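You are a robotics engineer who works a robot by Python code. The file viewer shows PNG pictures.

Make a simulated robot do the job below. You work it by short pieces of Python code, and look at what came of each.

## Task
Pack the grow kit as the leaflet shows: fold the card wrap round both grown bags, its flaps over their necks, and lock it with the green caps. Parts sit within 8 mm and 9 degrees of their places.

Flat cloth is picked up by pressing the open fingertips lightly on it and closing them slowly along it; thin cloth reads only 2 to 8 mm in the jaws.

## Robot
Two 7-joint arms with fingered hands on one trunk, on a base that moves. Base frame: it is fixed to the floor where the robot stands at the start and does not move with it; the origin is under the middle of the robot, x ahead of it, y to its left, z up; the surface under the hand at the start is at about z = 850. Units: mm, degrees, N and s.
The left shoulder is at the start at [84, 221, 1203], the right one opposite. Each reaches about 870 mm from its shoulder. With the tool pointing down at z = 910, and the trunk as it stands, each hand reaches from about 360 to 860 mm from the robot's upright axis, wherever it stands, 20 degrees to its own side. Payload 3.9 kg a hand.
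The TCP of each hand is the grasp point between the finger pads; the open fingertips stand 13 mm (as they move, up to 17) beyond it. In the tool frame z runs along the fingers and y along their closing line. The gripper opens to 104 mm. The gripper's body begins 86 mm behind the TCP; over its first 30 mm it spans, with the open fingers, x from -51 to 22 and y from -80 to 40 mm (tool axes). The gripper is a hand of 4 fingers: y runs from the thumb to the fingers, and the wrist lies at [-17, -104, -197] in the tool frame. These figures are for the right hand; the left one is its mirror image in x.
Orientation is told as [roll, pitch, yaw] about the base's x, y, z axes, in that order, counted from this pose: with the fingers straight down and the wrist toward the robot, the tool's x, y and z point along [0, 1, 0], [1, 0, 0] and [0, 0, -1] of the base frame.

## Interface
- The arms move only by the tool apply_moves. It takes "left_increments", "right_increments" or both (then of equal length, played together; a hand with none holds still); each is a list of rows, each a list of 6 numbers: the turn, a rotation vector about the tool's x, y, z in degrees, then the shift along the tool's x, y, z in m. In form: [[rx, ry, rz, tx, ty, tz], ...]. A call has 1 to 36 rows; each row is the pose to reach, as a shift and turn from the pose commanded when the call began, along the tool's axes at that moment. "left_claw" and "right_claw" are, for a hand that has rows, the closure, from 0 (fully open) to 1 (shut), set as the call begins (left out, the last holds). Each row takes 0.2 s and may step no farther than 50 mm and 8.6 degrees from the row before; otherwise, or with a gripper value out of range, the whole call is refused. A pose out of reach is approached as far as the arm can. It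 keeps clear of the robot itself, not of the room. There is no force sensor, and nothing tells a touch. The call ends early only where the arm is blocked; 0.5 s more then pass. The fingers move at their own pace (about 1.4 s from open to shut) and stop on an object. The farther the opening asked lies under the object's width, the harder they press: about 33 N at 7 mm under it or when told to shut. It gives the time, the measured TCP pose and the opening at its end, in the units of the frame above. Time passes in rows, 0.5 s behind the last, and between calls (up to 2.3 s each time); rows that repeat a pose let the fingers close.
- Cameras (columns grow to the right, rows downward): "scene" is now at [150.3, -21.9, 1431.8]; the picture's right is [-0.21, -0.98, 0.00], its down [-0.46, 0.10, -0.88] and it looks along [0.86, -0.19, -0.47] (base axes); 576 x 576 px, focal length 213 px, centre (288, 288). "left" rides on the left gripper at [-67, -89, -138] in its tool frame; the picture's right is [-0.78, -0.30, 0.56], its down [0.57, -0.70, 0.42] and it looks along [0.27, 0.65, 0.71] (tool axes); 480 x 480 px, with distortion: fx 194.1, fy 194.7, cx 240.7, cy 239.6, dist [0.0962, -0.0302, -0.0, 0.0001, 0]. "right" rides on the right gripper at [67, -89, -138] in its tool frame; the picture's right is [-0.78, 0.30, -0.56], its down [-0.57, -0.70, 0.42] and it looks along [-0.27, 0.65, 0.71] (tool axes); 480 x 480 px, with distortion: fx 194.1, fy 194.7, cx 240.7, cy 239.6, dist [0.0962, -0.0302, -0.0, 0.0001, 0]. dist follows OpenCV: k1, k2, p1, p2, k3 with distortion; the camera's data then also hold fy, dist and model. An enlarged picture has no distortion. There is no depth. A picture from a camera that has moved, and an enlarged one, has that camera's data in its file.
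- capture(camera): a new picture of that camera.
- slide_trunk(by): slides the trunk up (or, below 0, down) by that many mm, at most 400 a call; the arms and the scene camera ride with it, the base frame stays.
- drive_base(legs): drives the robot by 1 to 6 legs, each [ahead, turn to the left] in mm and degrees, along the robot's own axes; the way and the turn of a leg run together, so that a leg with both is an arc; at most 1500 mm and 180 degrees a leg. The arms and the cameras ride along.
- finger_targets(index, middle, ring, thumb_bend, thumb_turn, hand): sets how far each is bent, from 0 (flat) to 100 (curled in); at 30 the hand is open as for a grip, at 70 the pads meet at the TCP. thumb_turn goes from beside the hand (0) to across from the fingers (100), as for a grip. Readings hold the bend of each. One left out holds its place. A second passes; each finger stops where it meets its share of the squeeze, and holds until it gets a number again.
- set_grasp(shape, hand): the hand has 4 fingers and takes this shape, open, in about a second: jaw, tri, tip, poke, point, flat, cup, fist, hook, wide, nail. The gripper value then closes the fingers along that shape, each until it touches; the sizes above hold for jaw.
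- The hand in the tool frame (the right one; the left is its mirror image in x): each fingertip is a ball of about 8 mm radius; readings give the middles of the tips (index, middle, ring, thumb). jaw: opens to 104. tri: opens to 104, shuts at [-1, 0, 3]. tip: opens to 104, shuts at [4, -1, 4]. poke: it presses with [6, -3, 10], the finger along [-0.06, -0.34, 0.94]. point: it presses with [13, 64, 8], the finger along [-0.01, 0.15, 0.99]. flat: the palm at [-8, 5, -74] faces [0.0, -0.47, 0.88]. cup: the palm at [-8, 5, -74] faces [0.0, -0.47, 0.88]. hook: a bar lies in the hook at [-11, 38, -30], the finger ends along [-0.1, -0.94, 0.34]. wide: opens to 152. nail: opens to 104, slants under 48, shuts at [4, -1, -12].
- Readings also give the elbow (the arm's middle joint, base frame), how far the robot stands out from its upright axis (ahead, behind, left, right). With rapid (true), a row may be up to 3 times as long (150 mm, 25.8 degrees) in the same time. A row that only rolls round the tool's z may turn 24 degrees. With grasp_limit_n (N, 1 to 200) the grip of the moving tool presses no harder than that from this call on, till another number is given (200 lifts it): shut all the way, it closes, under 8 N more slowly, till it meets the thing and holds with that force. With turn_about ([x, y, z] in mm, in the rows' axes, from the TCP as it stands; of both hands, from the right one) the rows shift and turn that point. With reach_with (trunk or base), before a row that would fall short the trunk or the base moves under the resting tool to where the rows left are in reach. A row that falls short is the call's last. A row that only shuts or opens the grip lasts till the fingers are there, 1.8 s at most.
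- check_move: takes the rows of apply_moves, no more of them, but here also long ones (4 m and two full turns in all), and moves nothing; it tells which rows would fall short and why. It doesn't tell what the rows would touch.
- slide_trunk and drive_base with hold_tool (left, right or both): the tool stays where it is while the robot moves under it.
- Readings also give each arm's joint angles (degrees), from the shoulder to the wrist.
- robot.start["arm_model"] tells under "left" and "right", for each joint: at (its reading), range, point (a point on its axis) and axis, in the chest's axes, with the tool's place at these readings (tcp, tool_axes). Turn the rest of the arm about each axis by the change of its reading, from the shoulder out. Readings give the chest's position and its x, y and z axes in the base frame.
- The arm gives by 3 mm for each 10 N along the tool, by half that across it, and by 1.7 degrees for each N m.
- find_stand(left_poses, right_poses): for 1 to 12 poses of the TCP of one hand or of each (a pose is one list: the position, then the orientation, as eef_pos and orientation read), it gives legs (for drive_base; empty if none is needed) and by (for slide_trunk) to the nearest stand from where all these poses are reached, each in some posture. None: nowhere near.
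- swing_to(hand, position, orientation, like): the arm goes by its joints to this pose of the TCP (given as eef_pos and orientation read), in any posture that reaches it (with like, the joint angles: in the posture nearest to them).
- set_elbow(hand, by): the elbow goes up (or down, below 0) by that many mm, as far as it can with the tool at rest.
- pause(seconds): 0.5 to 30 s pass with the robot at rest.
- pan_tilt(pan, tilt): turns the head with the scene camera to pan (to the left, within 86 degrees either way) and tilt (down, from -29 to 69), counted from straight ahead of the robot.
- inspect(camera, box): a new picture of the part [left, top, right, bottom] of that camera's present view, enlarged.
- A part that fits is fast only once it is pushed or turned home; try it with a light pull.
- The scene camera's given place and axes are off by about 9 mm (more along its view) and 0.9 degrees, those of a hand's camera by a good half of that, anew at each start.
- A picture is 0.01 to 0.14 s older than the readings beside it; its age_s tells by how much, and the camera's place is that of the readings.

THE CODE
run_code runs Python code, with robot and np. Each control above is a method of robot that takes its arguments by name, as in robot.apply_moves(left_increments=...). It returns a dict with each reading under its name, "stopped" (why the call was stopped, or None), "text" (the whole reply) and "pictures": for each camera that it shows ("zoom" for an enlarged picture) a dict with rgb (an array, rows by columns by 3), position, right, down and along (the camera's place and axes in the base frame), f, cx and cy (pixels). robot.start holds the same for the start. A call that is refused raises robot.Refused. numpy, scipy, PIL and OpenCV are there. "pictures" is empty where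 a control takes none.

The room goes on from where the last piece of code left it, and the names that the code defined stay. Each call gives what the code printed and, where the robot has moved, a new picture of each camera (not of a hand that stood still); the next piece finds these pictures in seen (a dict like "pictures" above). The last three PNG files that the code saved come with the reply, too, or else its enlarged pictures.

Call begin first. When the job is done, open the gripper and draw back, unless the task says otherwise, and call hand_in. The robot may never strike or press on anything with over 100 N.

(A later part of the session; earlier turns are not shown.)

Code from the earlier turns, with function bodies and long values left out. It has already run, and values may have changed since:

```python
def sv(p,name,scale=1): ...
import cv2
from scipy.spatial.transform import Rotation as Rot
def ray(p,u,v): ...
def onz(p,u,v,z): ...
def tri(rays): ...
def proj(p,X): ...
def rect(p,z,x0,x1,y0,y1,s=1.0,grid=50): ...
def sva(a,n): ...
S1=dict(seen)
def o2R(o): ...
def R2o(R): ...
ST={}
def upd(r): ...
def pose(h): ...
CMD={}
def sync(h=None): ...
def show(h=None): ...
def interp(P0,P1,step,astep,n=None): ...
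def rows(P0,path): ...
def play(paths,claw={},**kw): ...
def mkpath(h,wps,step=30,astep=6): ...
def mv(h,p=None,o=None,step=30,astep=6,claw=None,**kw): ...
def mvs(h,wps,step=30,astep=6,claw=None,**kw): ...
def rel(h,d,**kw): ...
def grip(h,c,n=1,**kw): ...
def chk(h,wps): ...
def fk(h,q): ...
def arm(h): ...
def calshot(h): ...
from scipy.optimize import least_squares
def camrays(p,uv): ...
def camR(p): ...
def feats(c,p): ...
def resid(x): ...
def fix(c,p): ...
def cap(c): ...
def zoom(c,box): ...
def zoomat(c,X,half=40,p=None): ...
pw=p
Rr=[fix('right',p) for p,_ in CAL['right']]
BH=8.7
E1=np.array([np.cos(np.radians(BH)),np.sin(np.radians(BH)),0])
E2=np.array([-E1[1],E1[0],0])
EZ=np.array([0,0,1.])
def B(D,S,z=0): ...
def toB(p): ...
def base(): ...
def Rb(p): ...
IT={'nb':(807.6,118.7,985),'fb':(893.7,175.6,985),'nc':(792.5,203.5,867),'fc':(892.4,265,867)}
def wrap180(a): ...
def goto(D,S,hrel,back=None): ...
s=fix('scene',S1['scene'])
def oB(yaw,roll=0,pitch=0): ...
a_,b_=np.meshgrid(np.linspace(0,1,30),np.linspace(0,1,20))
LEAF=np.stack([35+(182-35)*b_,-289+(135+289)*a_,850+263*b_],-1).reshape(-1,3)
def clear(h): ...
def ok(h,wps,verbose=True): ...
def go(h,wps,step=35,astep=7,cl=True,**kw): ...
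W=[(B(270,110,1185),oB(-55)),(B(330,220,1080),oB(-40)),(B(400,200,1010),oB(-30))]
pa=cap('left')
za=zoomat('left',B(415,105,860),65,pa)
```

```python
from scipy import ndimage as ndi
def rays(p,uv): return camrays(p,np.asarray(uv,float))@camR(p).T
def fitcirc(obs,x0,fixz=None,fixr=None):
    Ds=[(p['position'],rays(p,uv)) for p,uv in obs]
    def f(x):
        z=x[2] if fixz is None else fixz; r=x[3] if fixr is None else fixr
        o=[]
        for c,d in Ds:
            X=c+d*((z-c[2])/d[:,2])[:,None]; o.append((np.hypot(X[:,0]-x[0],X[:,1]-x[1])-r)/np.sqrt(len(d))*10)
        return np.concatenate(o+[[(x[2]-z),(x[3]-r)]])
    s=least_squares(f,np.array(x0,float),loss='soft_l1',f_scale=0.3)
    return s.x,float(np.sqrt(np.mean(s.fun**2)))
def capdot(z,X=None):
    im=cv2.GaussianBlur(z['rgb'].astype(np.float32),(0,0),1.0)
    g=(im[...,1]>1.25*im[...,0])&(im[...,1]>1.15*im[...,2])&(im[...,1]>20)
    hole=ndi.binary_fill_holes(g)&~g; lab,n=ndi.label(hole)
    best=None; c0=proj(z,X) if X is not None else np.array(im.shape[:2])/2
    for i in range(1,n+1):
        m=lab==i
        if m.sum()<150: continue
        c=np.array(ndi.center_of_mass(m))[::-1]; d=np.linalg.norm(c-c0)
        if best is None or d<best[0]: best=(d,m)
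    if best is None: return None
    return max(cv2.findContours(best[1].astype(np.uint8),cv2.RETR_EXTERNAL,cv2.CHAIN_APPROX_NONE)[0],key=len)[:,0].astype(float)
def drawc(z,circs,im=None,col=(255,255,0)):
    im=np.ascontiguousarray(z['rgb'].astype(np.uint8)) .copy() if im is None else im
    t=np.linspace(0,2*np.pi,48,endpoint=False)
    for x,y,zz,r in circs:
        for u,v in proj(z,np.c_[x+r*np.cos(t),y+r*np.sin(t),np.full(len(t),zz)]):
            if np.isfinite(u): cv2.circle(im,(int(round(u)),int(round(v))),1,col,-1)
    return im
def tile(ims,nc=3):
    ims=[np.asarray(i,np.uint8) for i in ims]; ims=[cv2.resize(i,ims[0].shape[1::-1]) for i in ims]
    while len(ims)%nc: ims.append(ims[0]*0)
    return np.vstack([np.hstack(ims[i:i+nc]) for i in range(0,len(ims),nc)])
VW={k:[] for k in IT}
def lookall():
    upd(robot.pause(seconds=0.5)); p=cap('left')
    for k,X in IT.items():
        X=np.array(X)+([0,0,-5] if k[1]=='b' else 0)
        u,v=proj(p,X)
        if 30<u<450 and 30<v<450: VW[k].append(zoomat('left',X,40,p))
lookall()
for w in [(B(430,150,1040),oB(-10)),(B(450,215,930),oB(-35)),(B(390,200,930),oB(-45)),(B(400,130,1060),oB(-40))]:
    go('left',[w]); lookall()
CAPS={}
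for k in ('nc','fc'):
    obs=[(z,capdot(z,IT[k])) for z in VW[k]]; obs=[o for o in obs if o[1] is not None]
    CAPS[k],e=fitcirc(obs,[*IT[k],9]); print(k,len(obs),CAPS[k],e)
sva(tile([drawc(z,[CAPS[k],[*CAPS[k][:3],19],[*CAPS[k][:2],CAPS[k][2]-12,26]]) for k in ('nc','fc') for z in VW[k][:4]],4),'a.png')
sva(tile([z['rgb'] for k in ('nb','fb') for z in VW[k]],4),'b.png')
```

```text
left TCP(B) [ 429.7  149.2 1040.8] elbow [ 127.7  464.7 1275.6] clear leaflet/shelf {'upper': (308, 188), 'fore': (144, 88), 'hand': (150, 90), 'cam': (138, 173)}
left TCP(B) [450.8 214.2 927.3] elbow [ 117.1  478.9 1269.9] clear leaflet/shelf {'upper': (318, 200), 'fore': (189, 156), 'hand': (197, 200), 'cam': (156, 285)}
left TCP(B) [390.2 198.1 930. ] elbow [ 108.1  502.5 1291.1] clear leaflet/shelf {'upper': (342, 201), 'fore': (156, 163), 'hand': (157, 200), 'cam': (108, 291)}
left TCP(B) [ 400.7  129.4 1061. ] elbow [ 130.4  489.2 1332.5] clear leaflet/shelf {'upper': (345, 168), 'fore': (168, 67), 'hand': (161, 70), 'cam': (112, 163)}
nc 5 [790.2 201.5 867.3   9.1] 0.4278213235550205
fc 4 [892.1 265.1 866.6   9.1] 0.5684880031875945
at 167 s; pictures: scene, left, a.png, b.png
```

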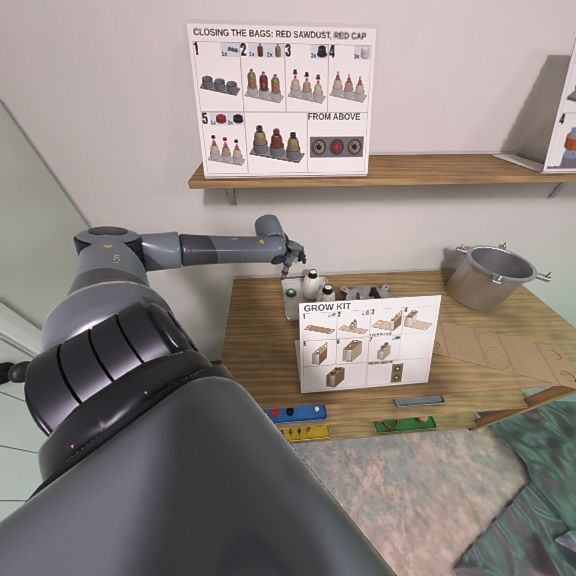

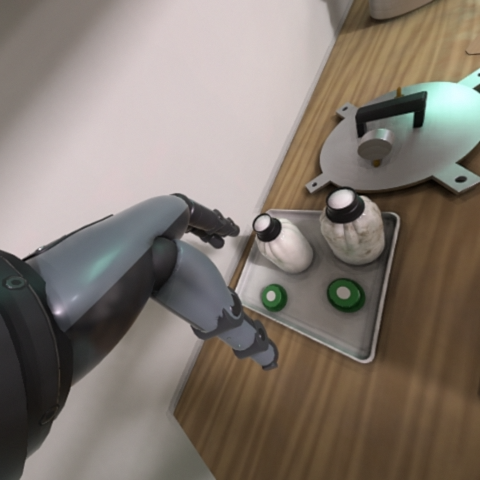

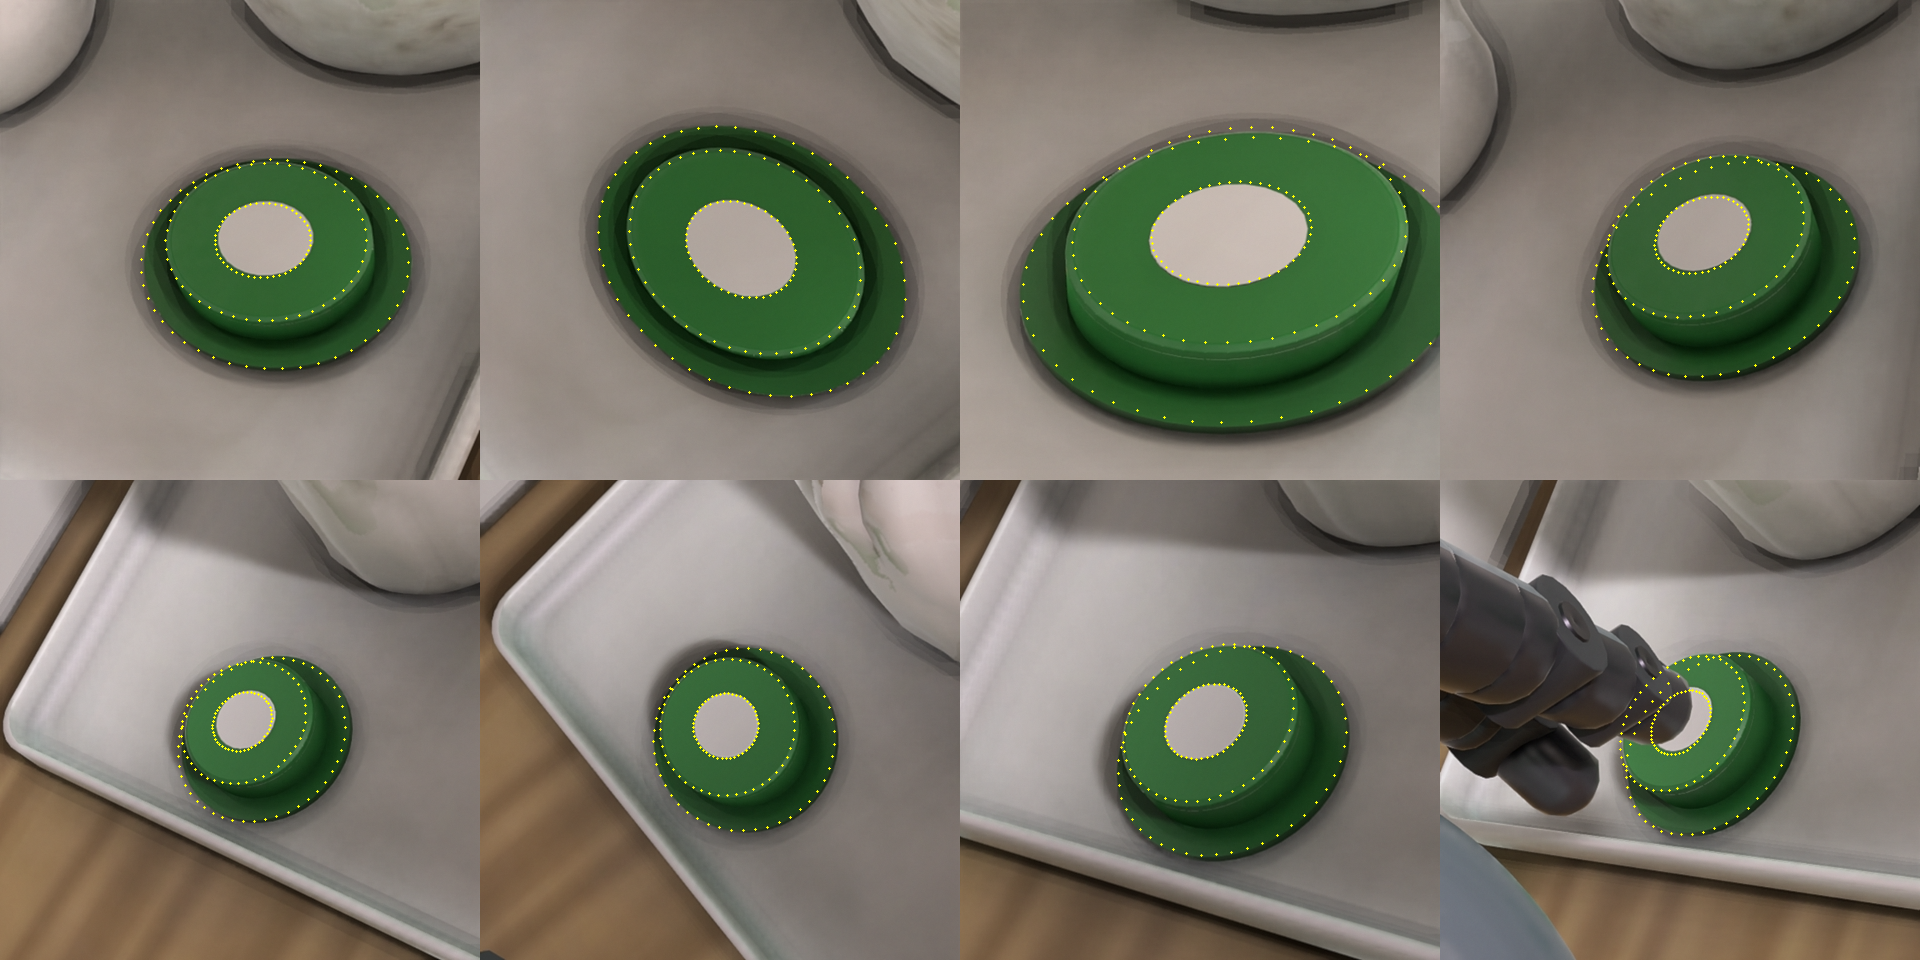

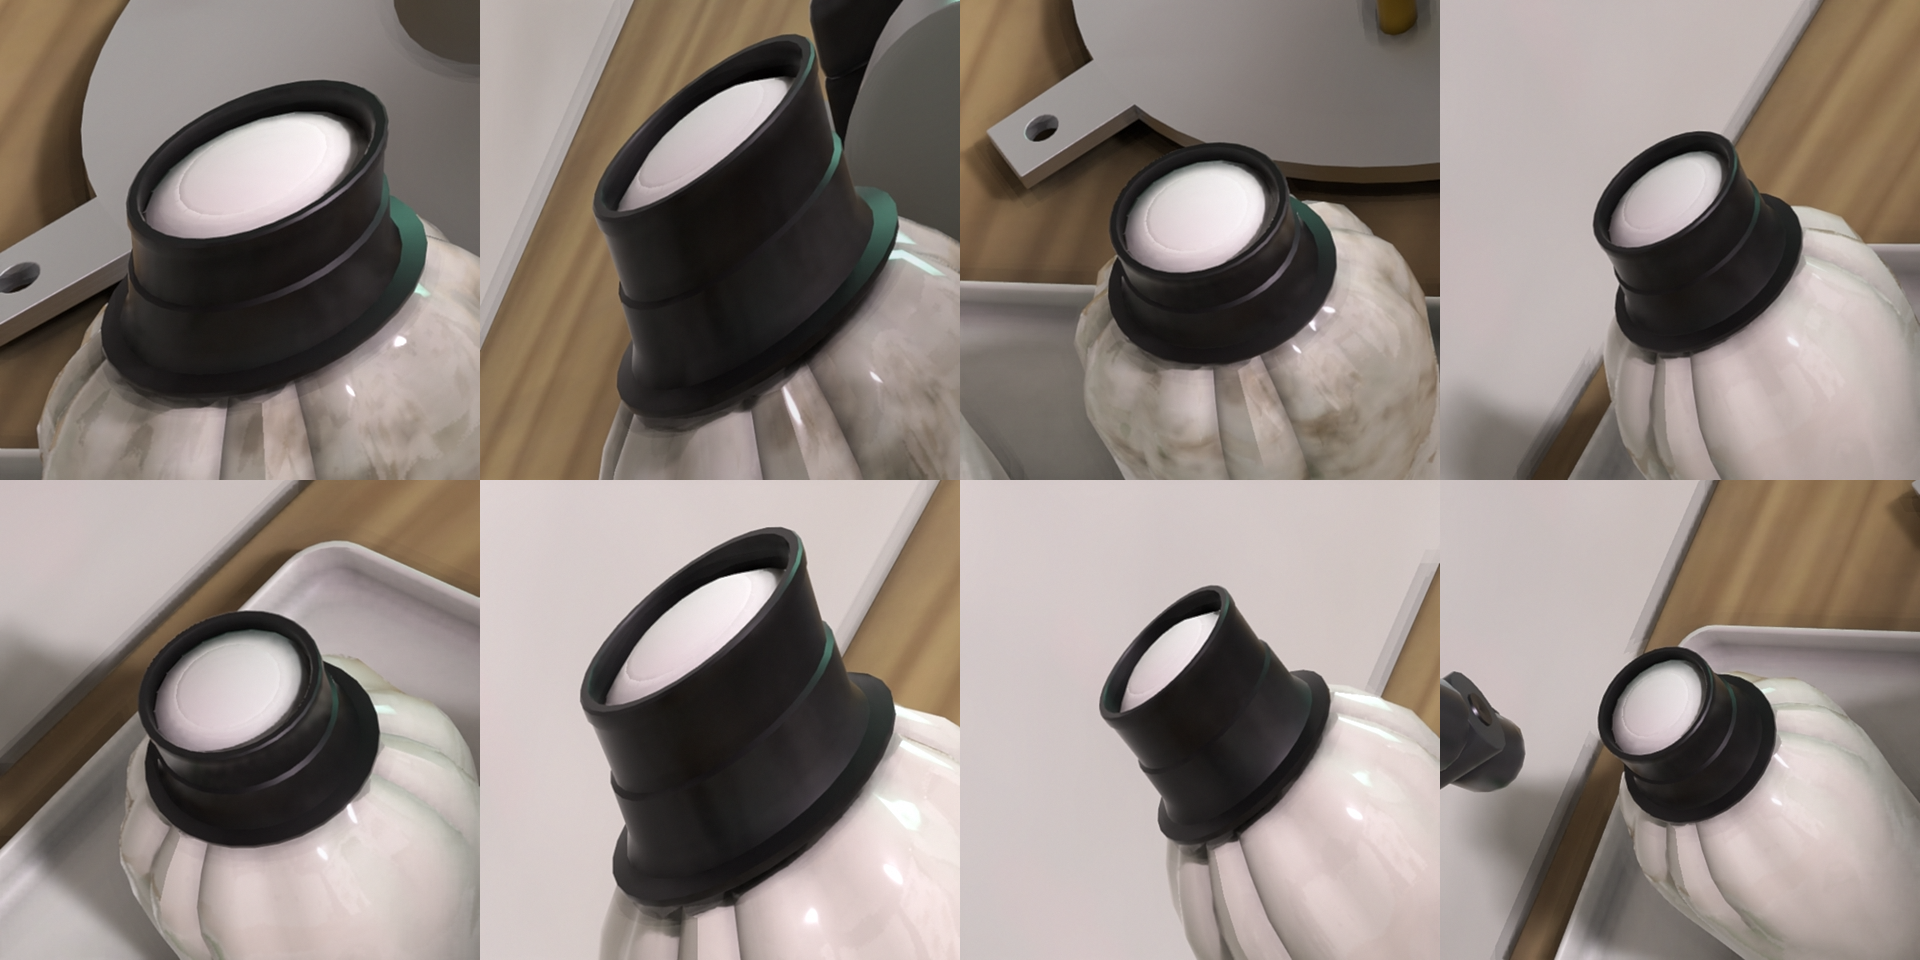

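```python
def neckpts(z,X,thr=70):
    im=cv2.GaussianBlur(z['rgb'].astype(np.float32),(0,0),1.0)
    m=(im[...,0]<thr)&(im[...,0]<1.25*im[...,2]+6)
    m=ndi.binary_opening(ndi.binary_closing(m,iterations=3),iterations=2)
    lab,n=ndi.label(ndi.binary_fill_holes(m)); c=proj(z,np.array(X)-[0,0,8]).round().astype(int)
    l=lab[min(max(c[1],0),lab.shape[0]-1),min(max(c[0],0),lab.shape[1]-1)]
    if l==0: return None
    return max(cv2.findContours((lab==l).astype(np.uint8),cv2.RETR_EXTERNAL,cv2.CHAIN_APPROX_NONE)[0],key=len)[::4,0].astype(float)
def prof(q):
    r1,r2,r3,h1,h2,h3=q
    hs=np.r_[np.linspace(0.3,h1,8),np.linspace(h1,h2,8),h2,h3]; rs=np.r_[[r1]*8,[r2]*8,r3,r3]; return hs,rs
def silres(c,d,x,q):
    hs,rs=prof(q); t=(x[2]-hs[None]-c[2])/d[:,2:3]
    e=np.hypot(c[0]+d[:,0:1]*t-x[0],c[1]+d[:,1:2]*t-x[1])-rs[None]
    return e.min(1)
NK={}
for k in ('nb','fb'):
    X=np.array(IT[k])+[0,0,7]
    obs=[(z,neckpts(z,X)) for z in VW[k]]; Ds=[(z['position'],rays(z,uv)) for z,uv in obs if uv is not None]
    s=least_squares(lambda x:np.concatenate([silres(c,d,x[:3],x[3:]) for c,d in Ds]+[[(x[6]-13)*.3,(x[8]-x[7]-2)*.3]]),np.r_[X,16.5,17.5,22,13,26,28],loss='cauchy',f_scale=0.5)
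    print(k,len(Ds),s.x,np.median(np.abs(s.fun))); NK[k]=s.x
ims=[]
for k in ('nb','fb'):
    x=NK[k]
    for z in VW[k]: ims.append(drawc(z,[[x[0],x[1],x[2],x[3]],[x[0],x[1],x[2]-x[6],x[4]],[x[0],x[1],x[2]-x[7],x[5]]]))
sva(tile(ims,4),'a.png')
x=NK['nb']
sva(cv2.resize(drawc(pa,[[*NK[k][:2],zz,35] for k in NK for zz in (858,900,940)]),None,fx=2,fy=2),'b.png')
```

```text
nb 3 [  805.7   119.8   994.2    15.6 -1549.     20.3    20.3    26.7    23.3] 0.5257538569357756
fb 5 [894.3 175.2 992.9  14.8  16.2  21.3  14.7  25.9 -43.9] 0.6700183102339938
at 167 s; pictures: a.png, b.png
```

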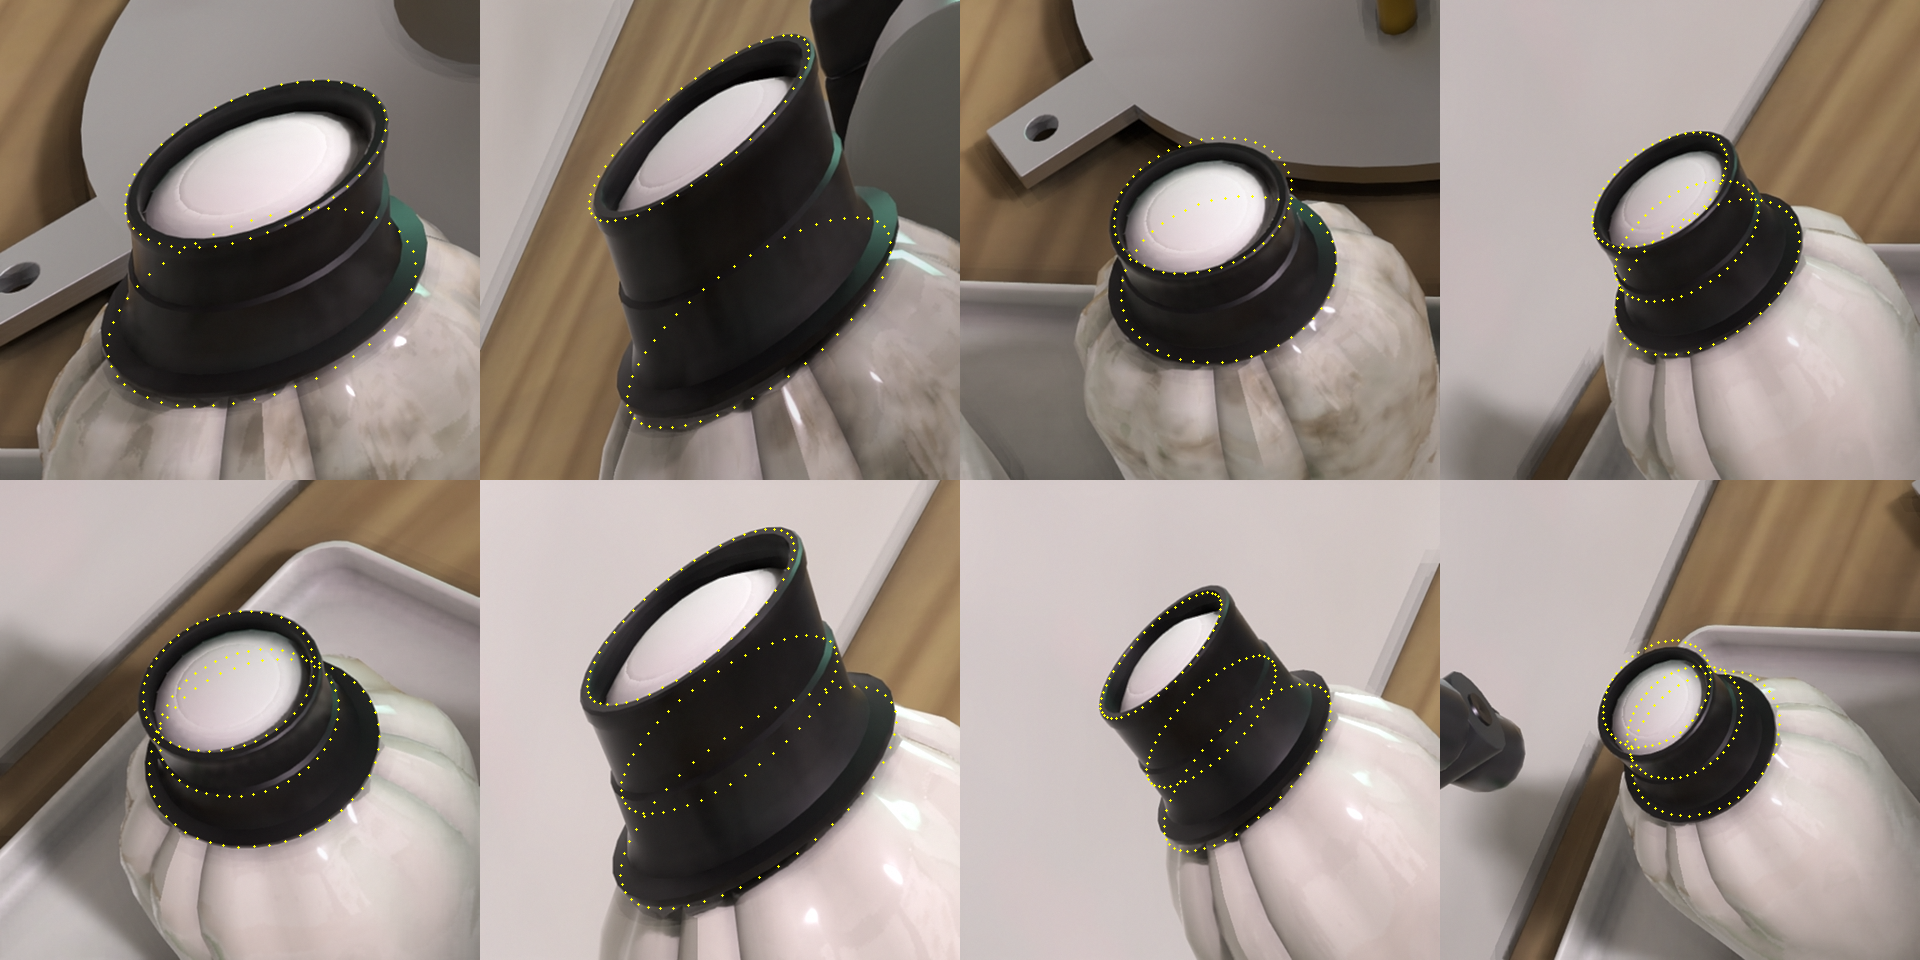

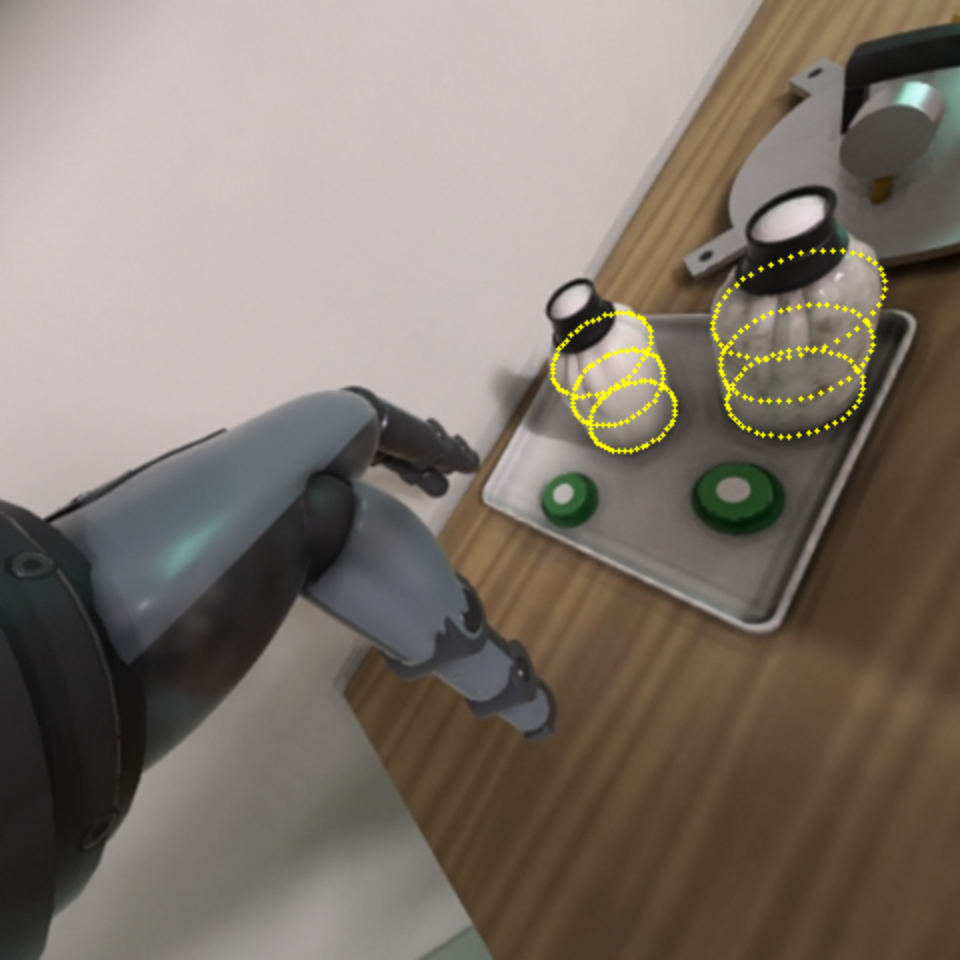

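```python
def trim(h,k=0.35):
    p,R=pose(h); p0,Ra=CMD[h]
    CMD[h]=(p0+k*(p-p0),Ra@Rot.from_rotvec(k*Rot.from_matrix(Ra.T@R).as_rotvec()).as_matrix())
def go(h,wps,step=35,astep=7,cl=True,tr=True,**kw):
    assert ok(h,wps)
    for w in wps:
        mv(h,*w,step=step,astep=astep,**kw)
        if tr: trim(h)
        if cl: clear(h)
def tcpfor(h,X,R,off): # tool point 'off' (right-hand figures) at X
    off=np.array(off,float)*([1,1,1] if h=='right' else [-1,1,1]); return np.array(X,float)-R@off
Rc=o2R((0,0,-10)); c=CAPS['fc']
Pc=tcpfor('left',[c[0],c[1],867.3],Rc,[-1,0.9,0])
grip('left',0.42,grasp_limit_n=12)
go('left',[(Pc+[-10,20,170],Rc),(Pc+[0,0,70],Rc),(Pc+[0,0,25],Rc)])
show('left'); print(ST['left_fingertips'])
z=zoomat('left',Pc,70); 
cd=capdot(z,c[:3]); print(fitcirc([(z,cd)],c,fixz=867) if cd is not None else None)
sv(z,'a.png',1.5)
```

```text
left TCP(B) [ 459.7  147.1 1038.2] elbow [ 137.1  456.7 1289.2] clear leaflet/shelf {'upper': (306, 174), 'fore': (170, 82), 'hand': (179, 90), 'cam': (159, 174)}
left TCP(B) [468.9 127.9 936. ] elbow [ 129.3  406.8 1230.6] clear leaflet/shelf {'upper': (240, 208), 'fore': (118, 166), 'hand': (148, 193), 'cam': (160, 276)}
left TCP(B) [468.1 126.2 892.2] elbow [ 124.7  385.4 1212.7] clear leaflet/shelf {'upper': (215, 222), 'fore': (104, 196), 'hand': (149, 237), 'cam': (173, 320)}
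left pos [891.5 264.1 892.2] ori [-0.1  0.  -9.9] gap 60.2 err [ 0.3 -0.1 -0.1] elb [ 512.6  468.5 1213.1] q [ 20.3  53.4 -37.2  64.   29.7 -38.5  56.9]
[[-10.6, 37.0, 4.4], [10.9, 38.0, 4.3], [30.0, -7.1, -54.7], [0.5, -39.0, 3.3]]
(array([890.9, 265.7, 867. ,   9.2]), 0.0747369730498768)
at 173 s; pictures: scene, left, a.png
```

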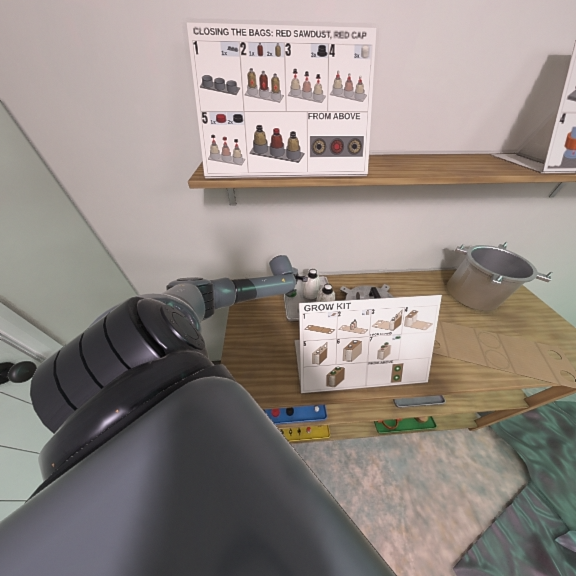

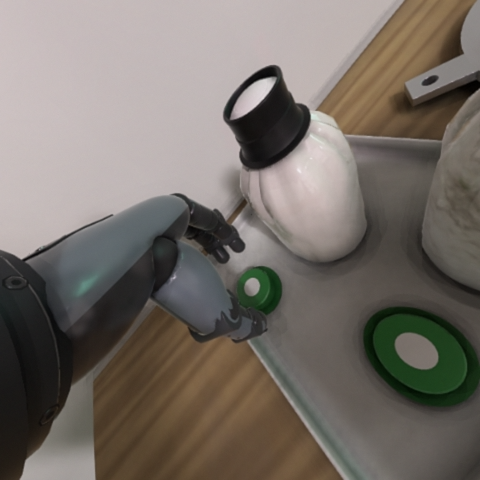

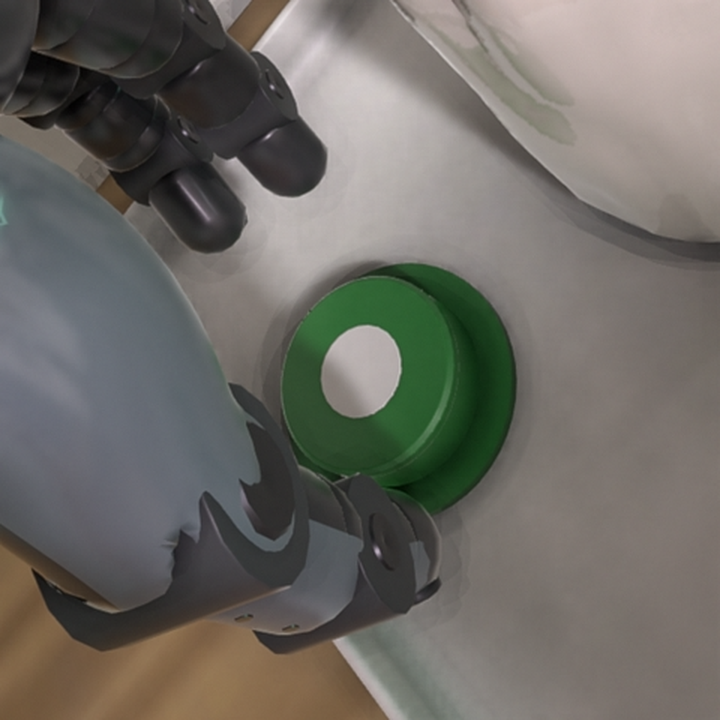

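```python
Pc=tcpfor('left',[891.5,265.4,867.3],Rc,[-1,0.9,0])
mv('left',Pc,None,step=8); show('left')
grip('left',1.0,grasp_limit_n=10); show('left'); print(ST['left_fingertips'])
rel('left',(0,0,35),step=8); show('left'); print(ST['left_fingertips'])
def inhand(h,z,pts,r,x0):
    # circle of known radius, normal ~ tool z; centre in the tool frame
    p,R=pose(h); q=dict(z); q['position']=R.T@(z['position']-p)
    for k in ('right','down','along'): q[k]=R.T@z[k]
    return fitcirc([(q,pts)],[*x0,r],fixr=r)
z=zoomat('left',pose('left')[0],50); cd=capdot(z,pose('left')[0]); sv(z,'a.png',1.5)
if cd is not None: print(inhand('left',z,cd,9.1,[0,0,0]))
```

```text
left pos [891.9 264.1 868.2] ori [ 0.   0.  -9.9] gap 60.2 err [ 1.5 -0.5  0.9] elb [ 506.5  454.2 1207. ] q [ 21.3  50.1 -38.3  58.3  28.3 -35.2  56.5]
left pos [890.4 264.6 868.4] ori [  0.2  -0.2 -10. ] gap 31.2 err [-0.   0.   1.1] elb [ 510.8  454.4 1205.1] q [ 21.2  50.1 -38.2  58.5  28.2 -35.3  56.7]
[[-9.4, 22.3, 4.6], [11.2, 21.3, 4.6], [29.9, -6.6, -56.3], [-0.4, -26.3, 2.6]]
left pos [890.  263.9 903.9] ori [ 0.2 -0.1 -9.9] gap 31.9 err [-0.4 -0.7  1.6] elb [ 511.2  474.5 1214.1] q [ 19.3  54.6 -35.8  66.9  29.8 -40.3  56.9]
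[[-9.4, 22.3, 4.6], [11.2, 22.1, 3.4], [29.2, -4.8, -63.7], [-0.4, -26.3, 2.6]]
(array([ 1.2, -0.5,  2.4,  9.1]), 0.049752870980404415)
at 177 s; pictures: scene, left, a.png
```

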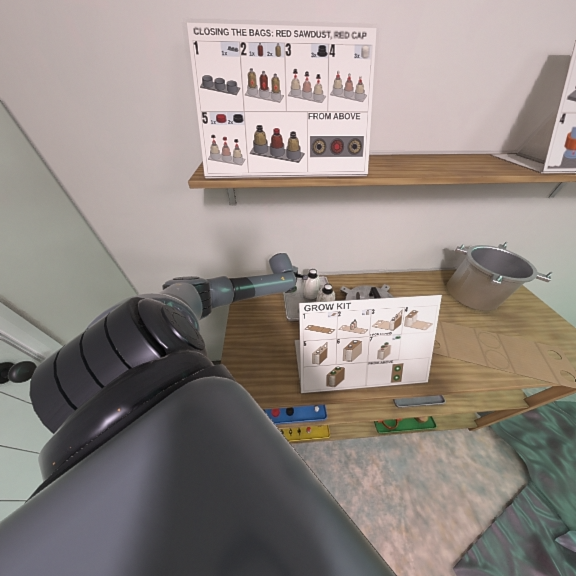

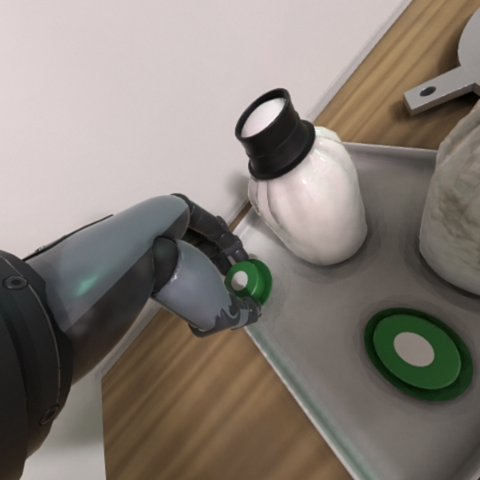

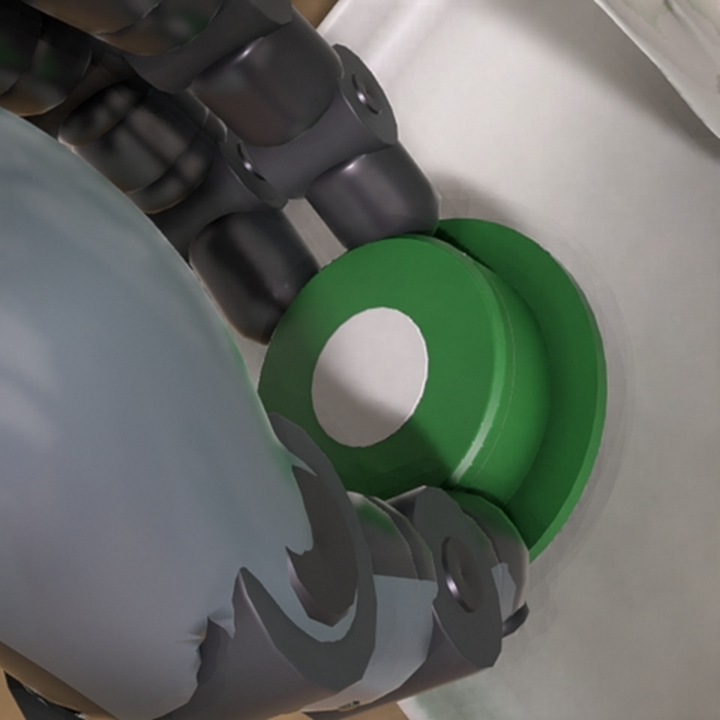

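```python
trim('left',0.6)
mv('left',[890.4,264.6,868.2],None,step=8); show('left')
grip('left',0.5); 
rel('left',(0,0,-2.2)); show('left'); print(ST['left_fingertips'])
grip('left',1.0,grasp_limit_n=10); show('left'); print(ST['left_fingertips'])
rel('left',(0,0,35),step=8); show('left'); print(ST['left_fingertips'])
z=zoomat('left',pose('left')[0],50); cd=capdot(z,pose('left')[0]); sv(z,'a.png',1.5)
if cd is not None: print(inhand('left',z,cd,9.1,[0,0,0]))
```

```text
left pos [890.9 264.2 869.4] ori [  0.1  -0.1 -10. ] gap 31.8 err [ 0.5 -0.4  1.2] elb [ 510.6  452.3 1202.5] q [ 21.1  49.8 -37.4  58.4  28.2 -35.6  55.9]
left pos [891.3 263.7 866.8] ori [  0.2  -0.3 -10. ] gap 52.1 err [ 0.9 -0.9  0.8] elb [ 508.7  452.7 1200.3] q [ 21.3  49.4 -37.5  57.6  27.8 -35.1  56. ]
[[-9.5, 32.8, 3.9], [11.4, 33.9, 4.0], [30.7, -7.0, -53.8], [0.0, -35.0, 3.8]]
left pos [891.5 263.3 868. ] ori [  0.1  -0.3 -10. ] gap 31.0 err [ 1.1 -1.3  2. ] elb [ 508.7  452.7 1200.3] q [ 21.4  49.4 -37.5  57.7  27.9 -35.1  56. ]
[[-8.9, 20.5, 5.2], [10.7, 25.1, 4.3], [30.7, -7.0, -53.8], [0.2, -28.9, 3.2]]
left pos [891.2 265.4 900.2] ori [ 0.2 -0.1 -9.9] gap 29.4 err [ 0.8  0.8 -0.8] elb [ 512.1  477.2 1215.9] q [ 19.7  54.6 -36.8  66.1  30.1 -39.5  57.1]
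[[-9.3, 20.4, 4.8], [10.7, 25.1, 4.3], [30.0, -5.5, -64.0], [1.4, -26.6, 3.3]]
at 183 s; pictures: scene, left, a.png
```

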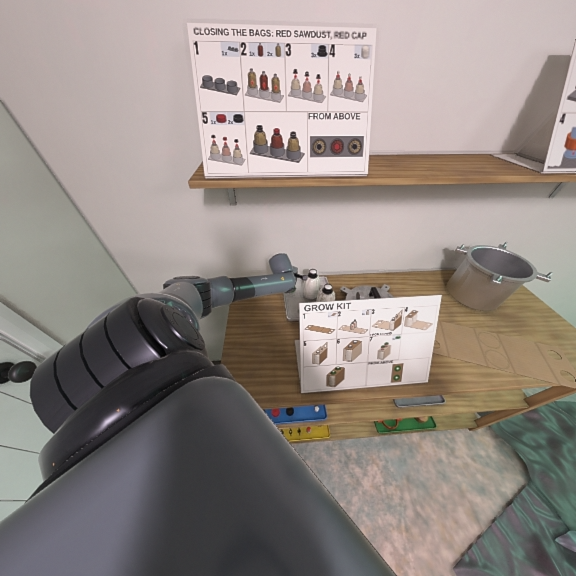

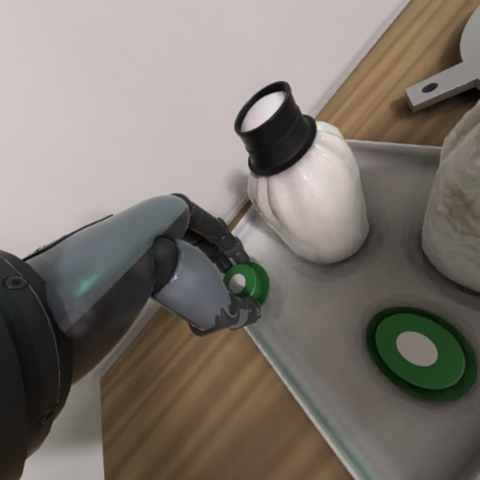

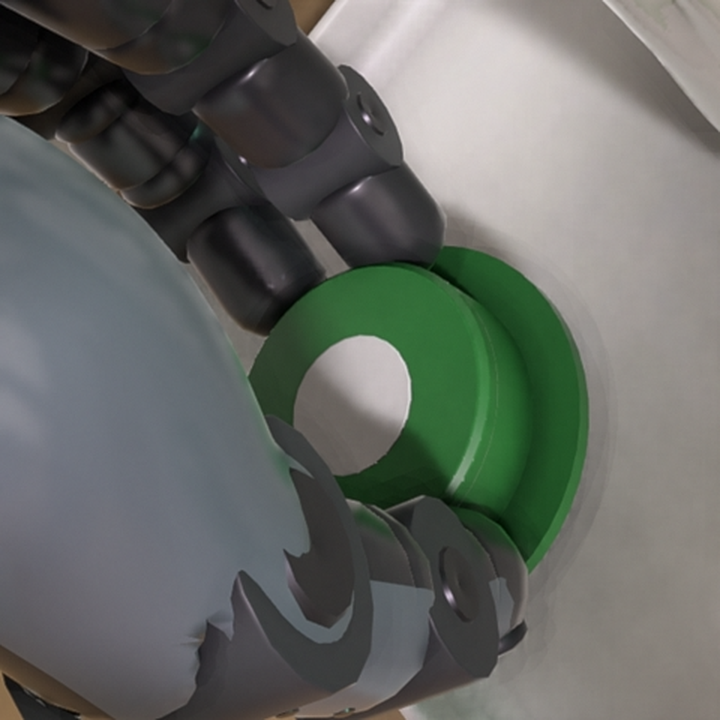

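```python
z0=zoom('left',[200,235,300,335])
OUT=[(B(440,190,1040),oB(-25)),(B(330,200,1090),oB(-40)),(B(270,110,1190),oB(-55))]
go('left',OUT,step=30)
upd(robot.pause(seconds=3))
z1=zoom('left',[200,235,300,335]); sva(tile([z0['rgb'],z1['rgb']],2),'a.png'); show(); print(ST['left_fingertips'])
```

```text
left TCP(B) [ 440.8  190.5 1038.9] elbow [ 123.5  498.2 1331. ] clear leaflet/shelf {'upper': (350, 175), 'fore': (188, 77), 'hand': (189, 90), 'cam': (141, 174)}
left TCP(B) [ 328.8  202.3 1090.2] elbow [  74.9  557.5 1400.9] clear leaflet/shelf {'upper': (397, 220), 'fore': (187, 78), 'hand': (133, 80), 'cam': (115, 177)}
left TCP(B) [ 267.8  109.4 1188.5] elbow [  96.1  529.3 1424.3] clear leaflet/shelf {'upper': (392, 198), 'fore': (232, 79), 'hand': (140, 63), 'cam': (189, 174)}
left pos [ 696.3  217.5 1188.4] ori [ -0.1   0.1 -46.4] gap 30.2 err [-1.1 -0.3 -1.1] elb [ 464.5  609.7 1427.1] q [-38.7  97.2  31.1 130.1  70.9 -48.   38.4]
right pos [ 187.4 -226.3 1199.2] ori [  0.   -0.1 -21.4] gap 101.6 err [ 0.2  1.1 -1.2] elb [-153.6  -61.  1603.4] q [ 21.4 147.  -51.7 142.3  -8.5   9.8 120.1]
[[-8.8, 20.3, 3.7], [10.8, 23.7, 4.0], [30.9, -4.1, -63.8], [0.6, -29.1, 3.3]]
at 192 s; pictures: scene, left, a.png
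```

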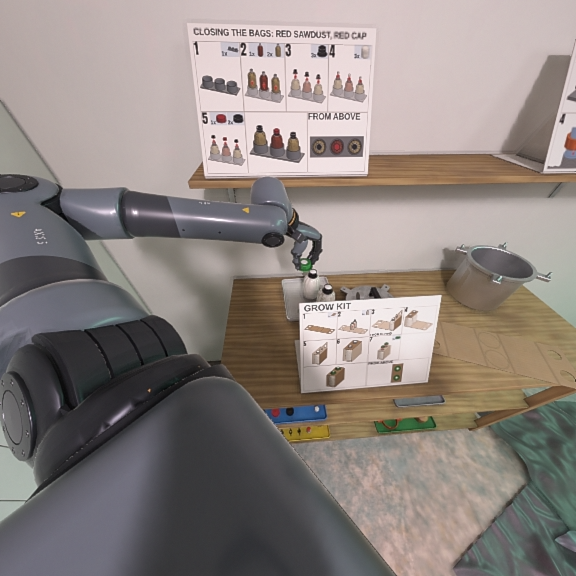

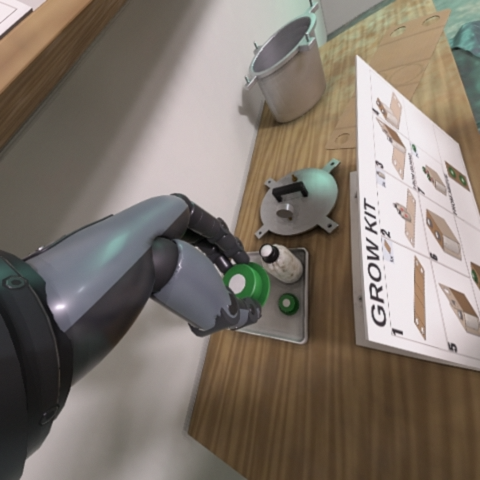

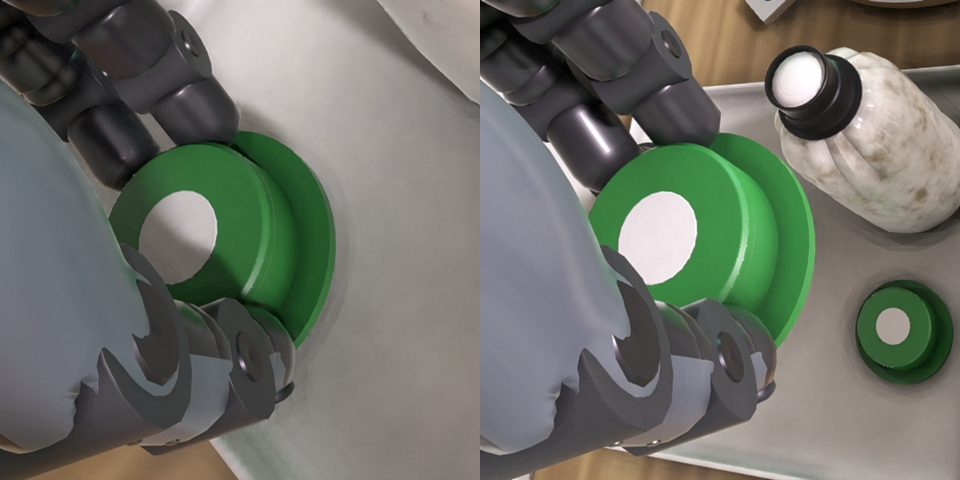

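```python
r=goto(-400,-660,-25,back=False)
upd(robot.pan_tilt(pan=20,tilt=50)); show(); clear('left'); clear('right')
```

```text
[[0.0, -44.764983099721974], [909.8292718066798, 0.0], [0.0, 69.66498309972198]] -> base [-413.  -668.2] -25.3 stopped None
left pos [ 714.  -438.7 1190. ] ori [  0.    0.1 -21.5] gap 29.9 err [ 0.2  0.1 -0.2] elb [ 335.5 -181.4 1422.4] q [-38.5  97.2  30.9 130.1  70.8 -48.   38.4]
right pos [  437.8 -1056.3  1200. ] ori [0.  0.  3.5] gap 101.6 err [-0.3  0.3  0. ] elb [   58.5 -1052.   1606.2] q [ 21.5 147.  -51.8 142.3  -8.5   9.8 119.9]
left TCP(B) [ 186.3 -541.7 1190. ] elbow [-147.7 -232.  1425. ] clear leaflet/shelf {'upper': (393, 442), 'fore': (285, 198), 'hand': (245, 139), 'cam': (333, 258)}
right TCP(B) [ -180.1 -1110.4  1200. ] elbow [ -555.  -1046.5  1603.7] clear leaflet/shelf {'upper': (850, 734), 'fore': (941, 589), 'hand': (873, 492), 'cam': (872, 593)}
at 203 s; pictures: scene, right, left
```

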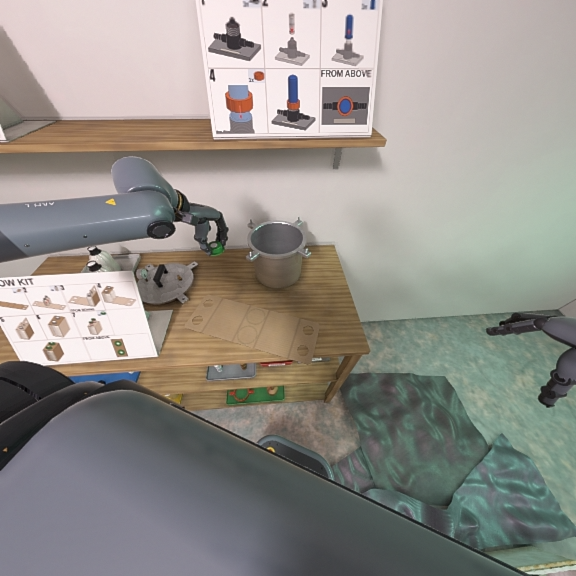

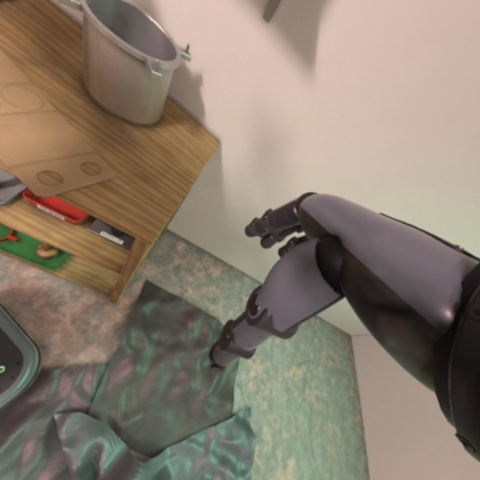

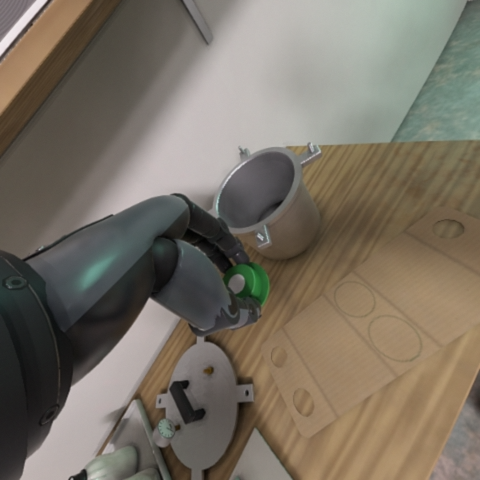

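```python
def rectB(p,z,d0,d1,s0,s1,s=1.0,grid=50):
    q=dict(p); q['position']=toB(p['position']); M_=np.array([E1,E2,EZ])
    for k in ('right','down','along'): q[k]=M_@p[k]
    return rect(q,z,d0,d1,s0,s1,s,grid)
z=zoom('scene',[170,200,380,410])
sva(rectB(z,850,-80,450,-1030,-280,1.5),'a.png')
sva(rectB(Rr[8],850,-80,450,-1030,-280,1.5),'b.png')
```

```text
at 203 s; pictures: a.png, b.png
```

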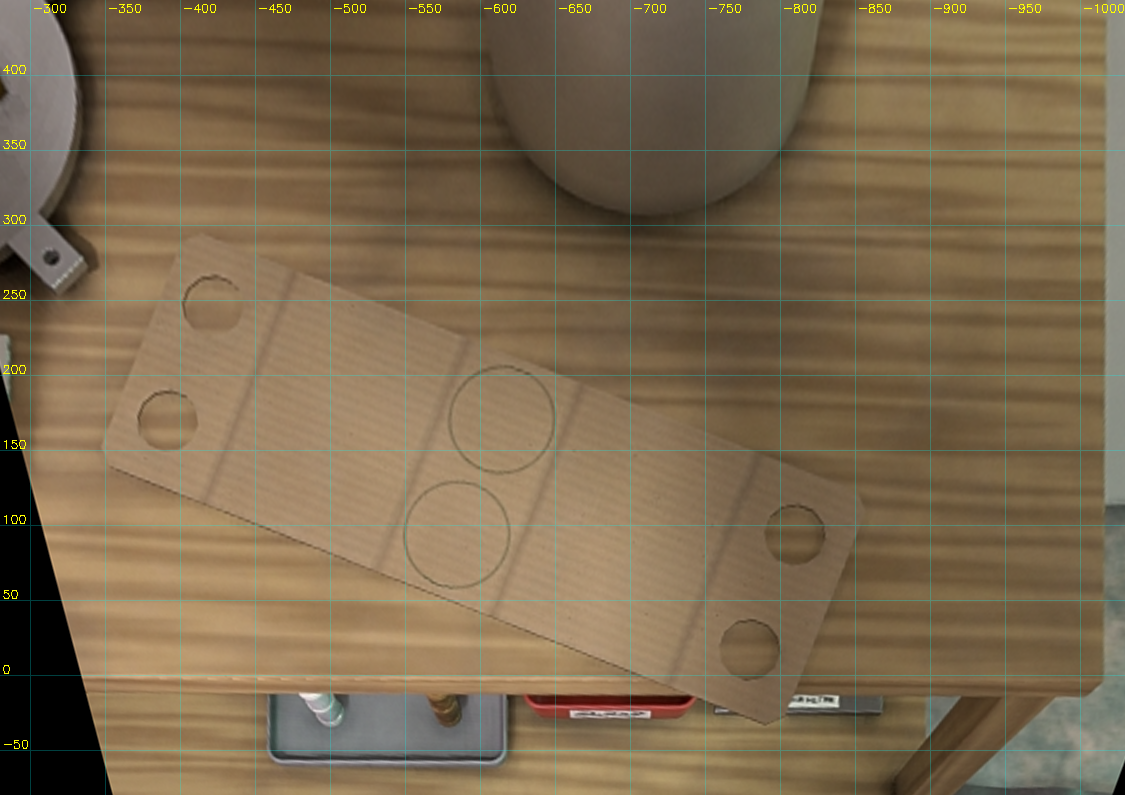

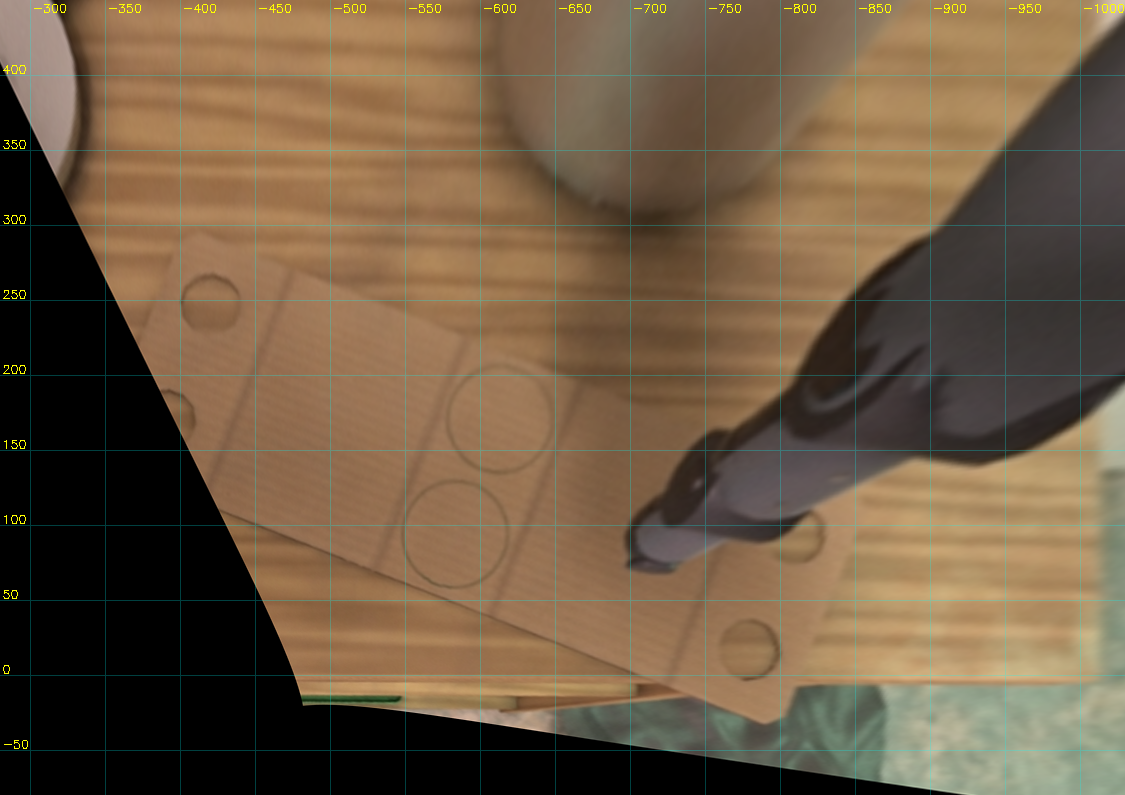

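```python
def ringpts(p,c,r,zz=850,w=5,dark=True,n=72):
    t=np.linspace(0,2*np.pi,n,endpoint=False); rr=np.arange(r-w,r+w,0.1)
    X=np.stack([c[0]+np.outer(np.cos(t),rr),c[1]+np.outer(np.sin(t),rr),np.full((n,len(rr)),zz)],-1)
    uv=proj(p,X); g=p['rgb'][...,0].astype(float)
    val=ndi.map_coordinates(g,[np.nan_to_num(uv[...,1],nan=-9),np.nan_to_num(uv[...,0],nan=-9)],order=3,cval=np.nan)
    out=[]
    for i in range(n):
        v=val[i]
        if not np.all(np.isfinite(v)): continue
        v=ndi.gaussian_filter1d(v,4); j=np.argmin(v)
        if 10<j<len(v)-10 and min(v[:j].max(),v[j:].max())-v[j]>0.04*v.max(): out.append(uv[i,j])
    return np.array(out)
for c in [(709,-511.5),(628.5,-494)]:
    obs=[(p,ringpts(p,c,36)) for p in Rr+[pw]]; obs=[o for o in obs if len(o[1])>55]
    print(len(obs),fitcirc(obs,[*c,850,36]))
Rc=oB(-30)
go('left',[(B(150,-760,1100),Rc),(B(190,-860,980),Rc),(B(200,-860,890),Rc)]); show('left')
```

```text
7 (array([ 708.5, -512. ,  850.8,   35.1]), 0.8749012429683308)
8 (array([ 628.4, -493.8,  851.4,   35. ]), 0.874545862005342)
left TCP(B) [ 147.4 -757.6 1102.2] elbow [ -30.9 -359.3 1247.8] clear leaflet/shelf {'upper': (201, 346), 'fore': (209, 246), 'hand': (406, 222), 'cam': (494, 320)}
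left TCP(B) [ 193.2 -859.   979.2] elbow [ -21.2 -470.1 1197.5] clear leaflet/shelf {'upper': (223, 356), 'fore': (231, 264), 'hand': (462, 266), 'cam': (565, 350)}
left TCP(B) [ 200.9 -861.9  888.6] elbow [ -40.  -498.1 1175.8] clear leaflet/shelf {'upper': (246, 382), 'fore': (254, 322), 'hand': (458, 324), 'cam': (562, 413)}
left pos [ 776.9 -753.1  888.6] ori [ -0.1   0.  -21.1] gap 30.1 err [ 0.8 -1.2 -0.9] elb [ 485.3 -428.6 1175. ] q [ 36.6  27.8 -61.9  73.7  13.9 -49.2  62.1]
at 209 s; pictures: scene, left
```

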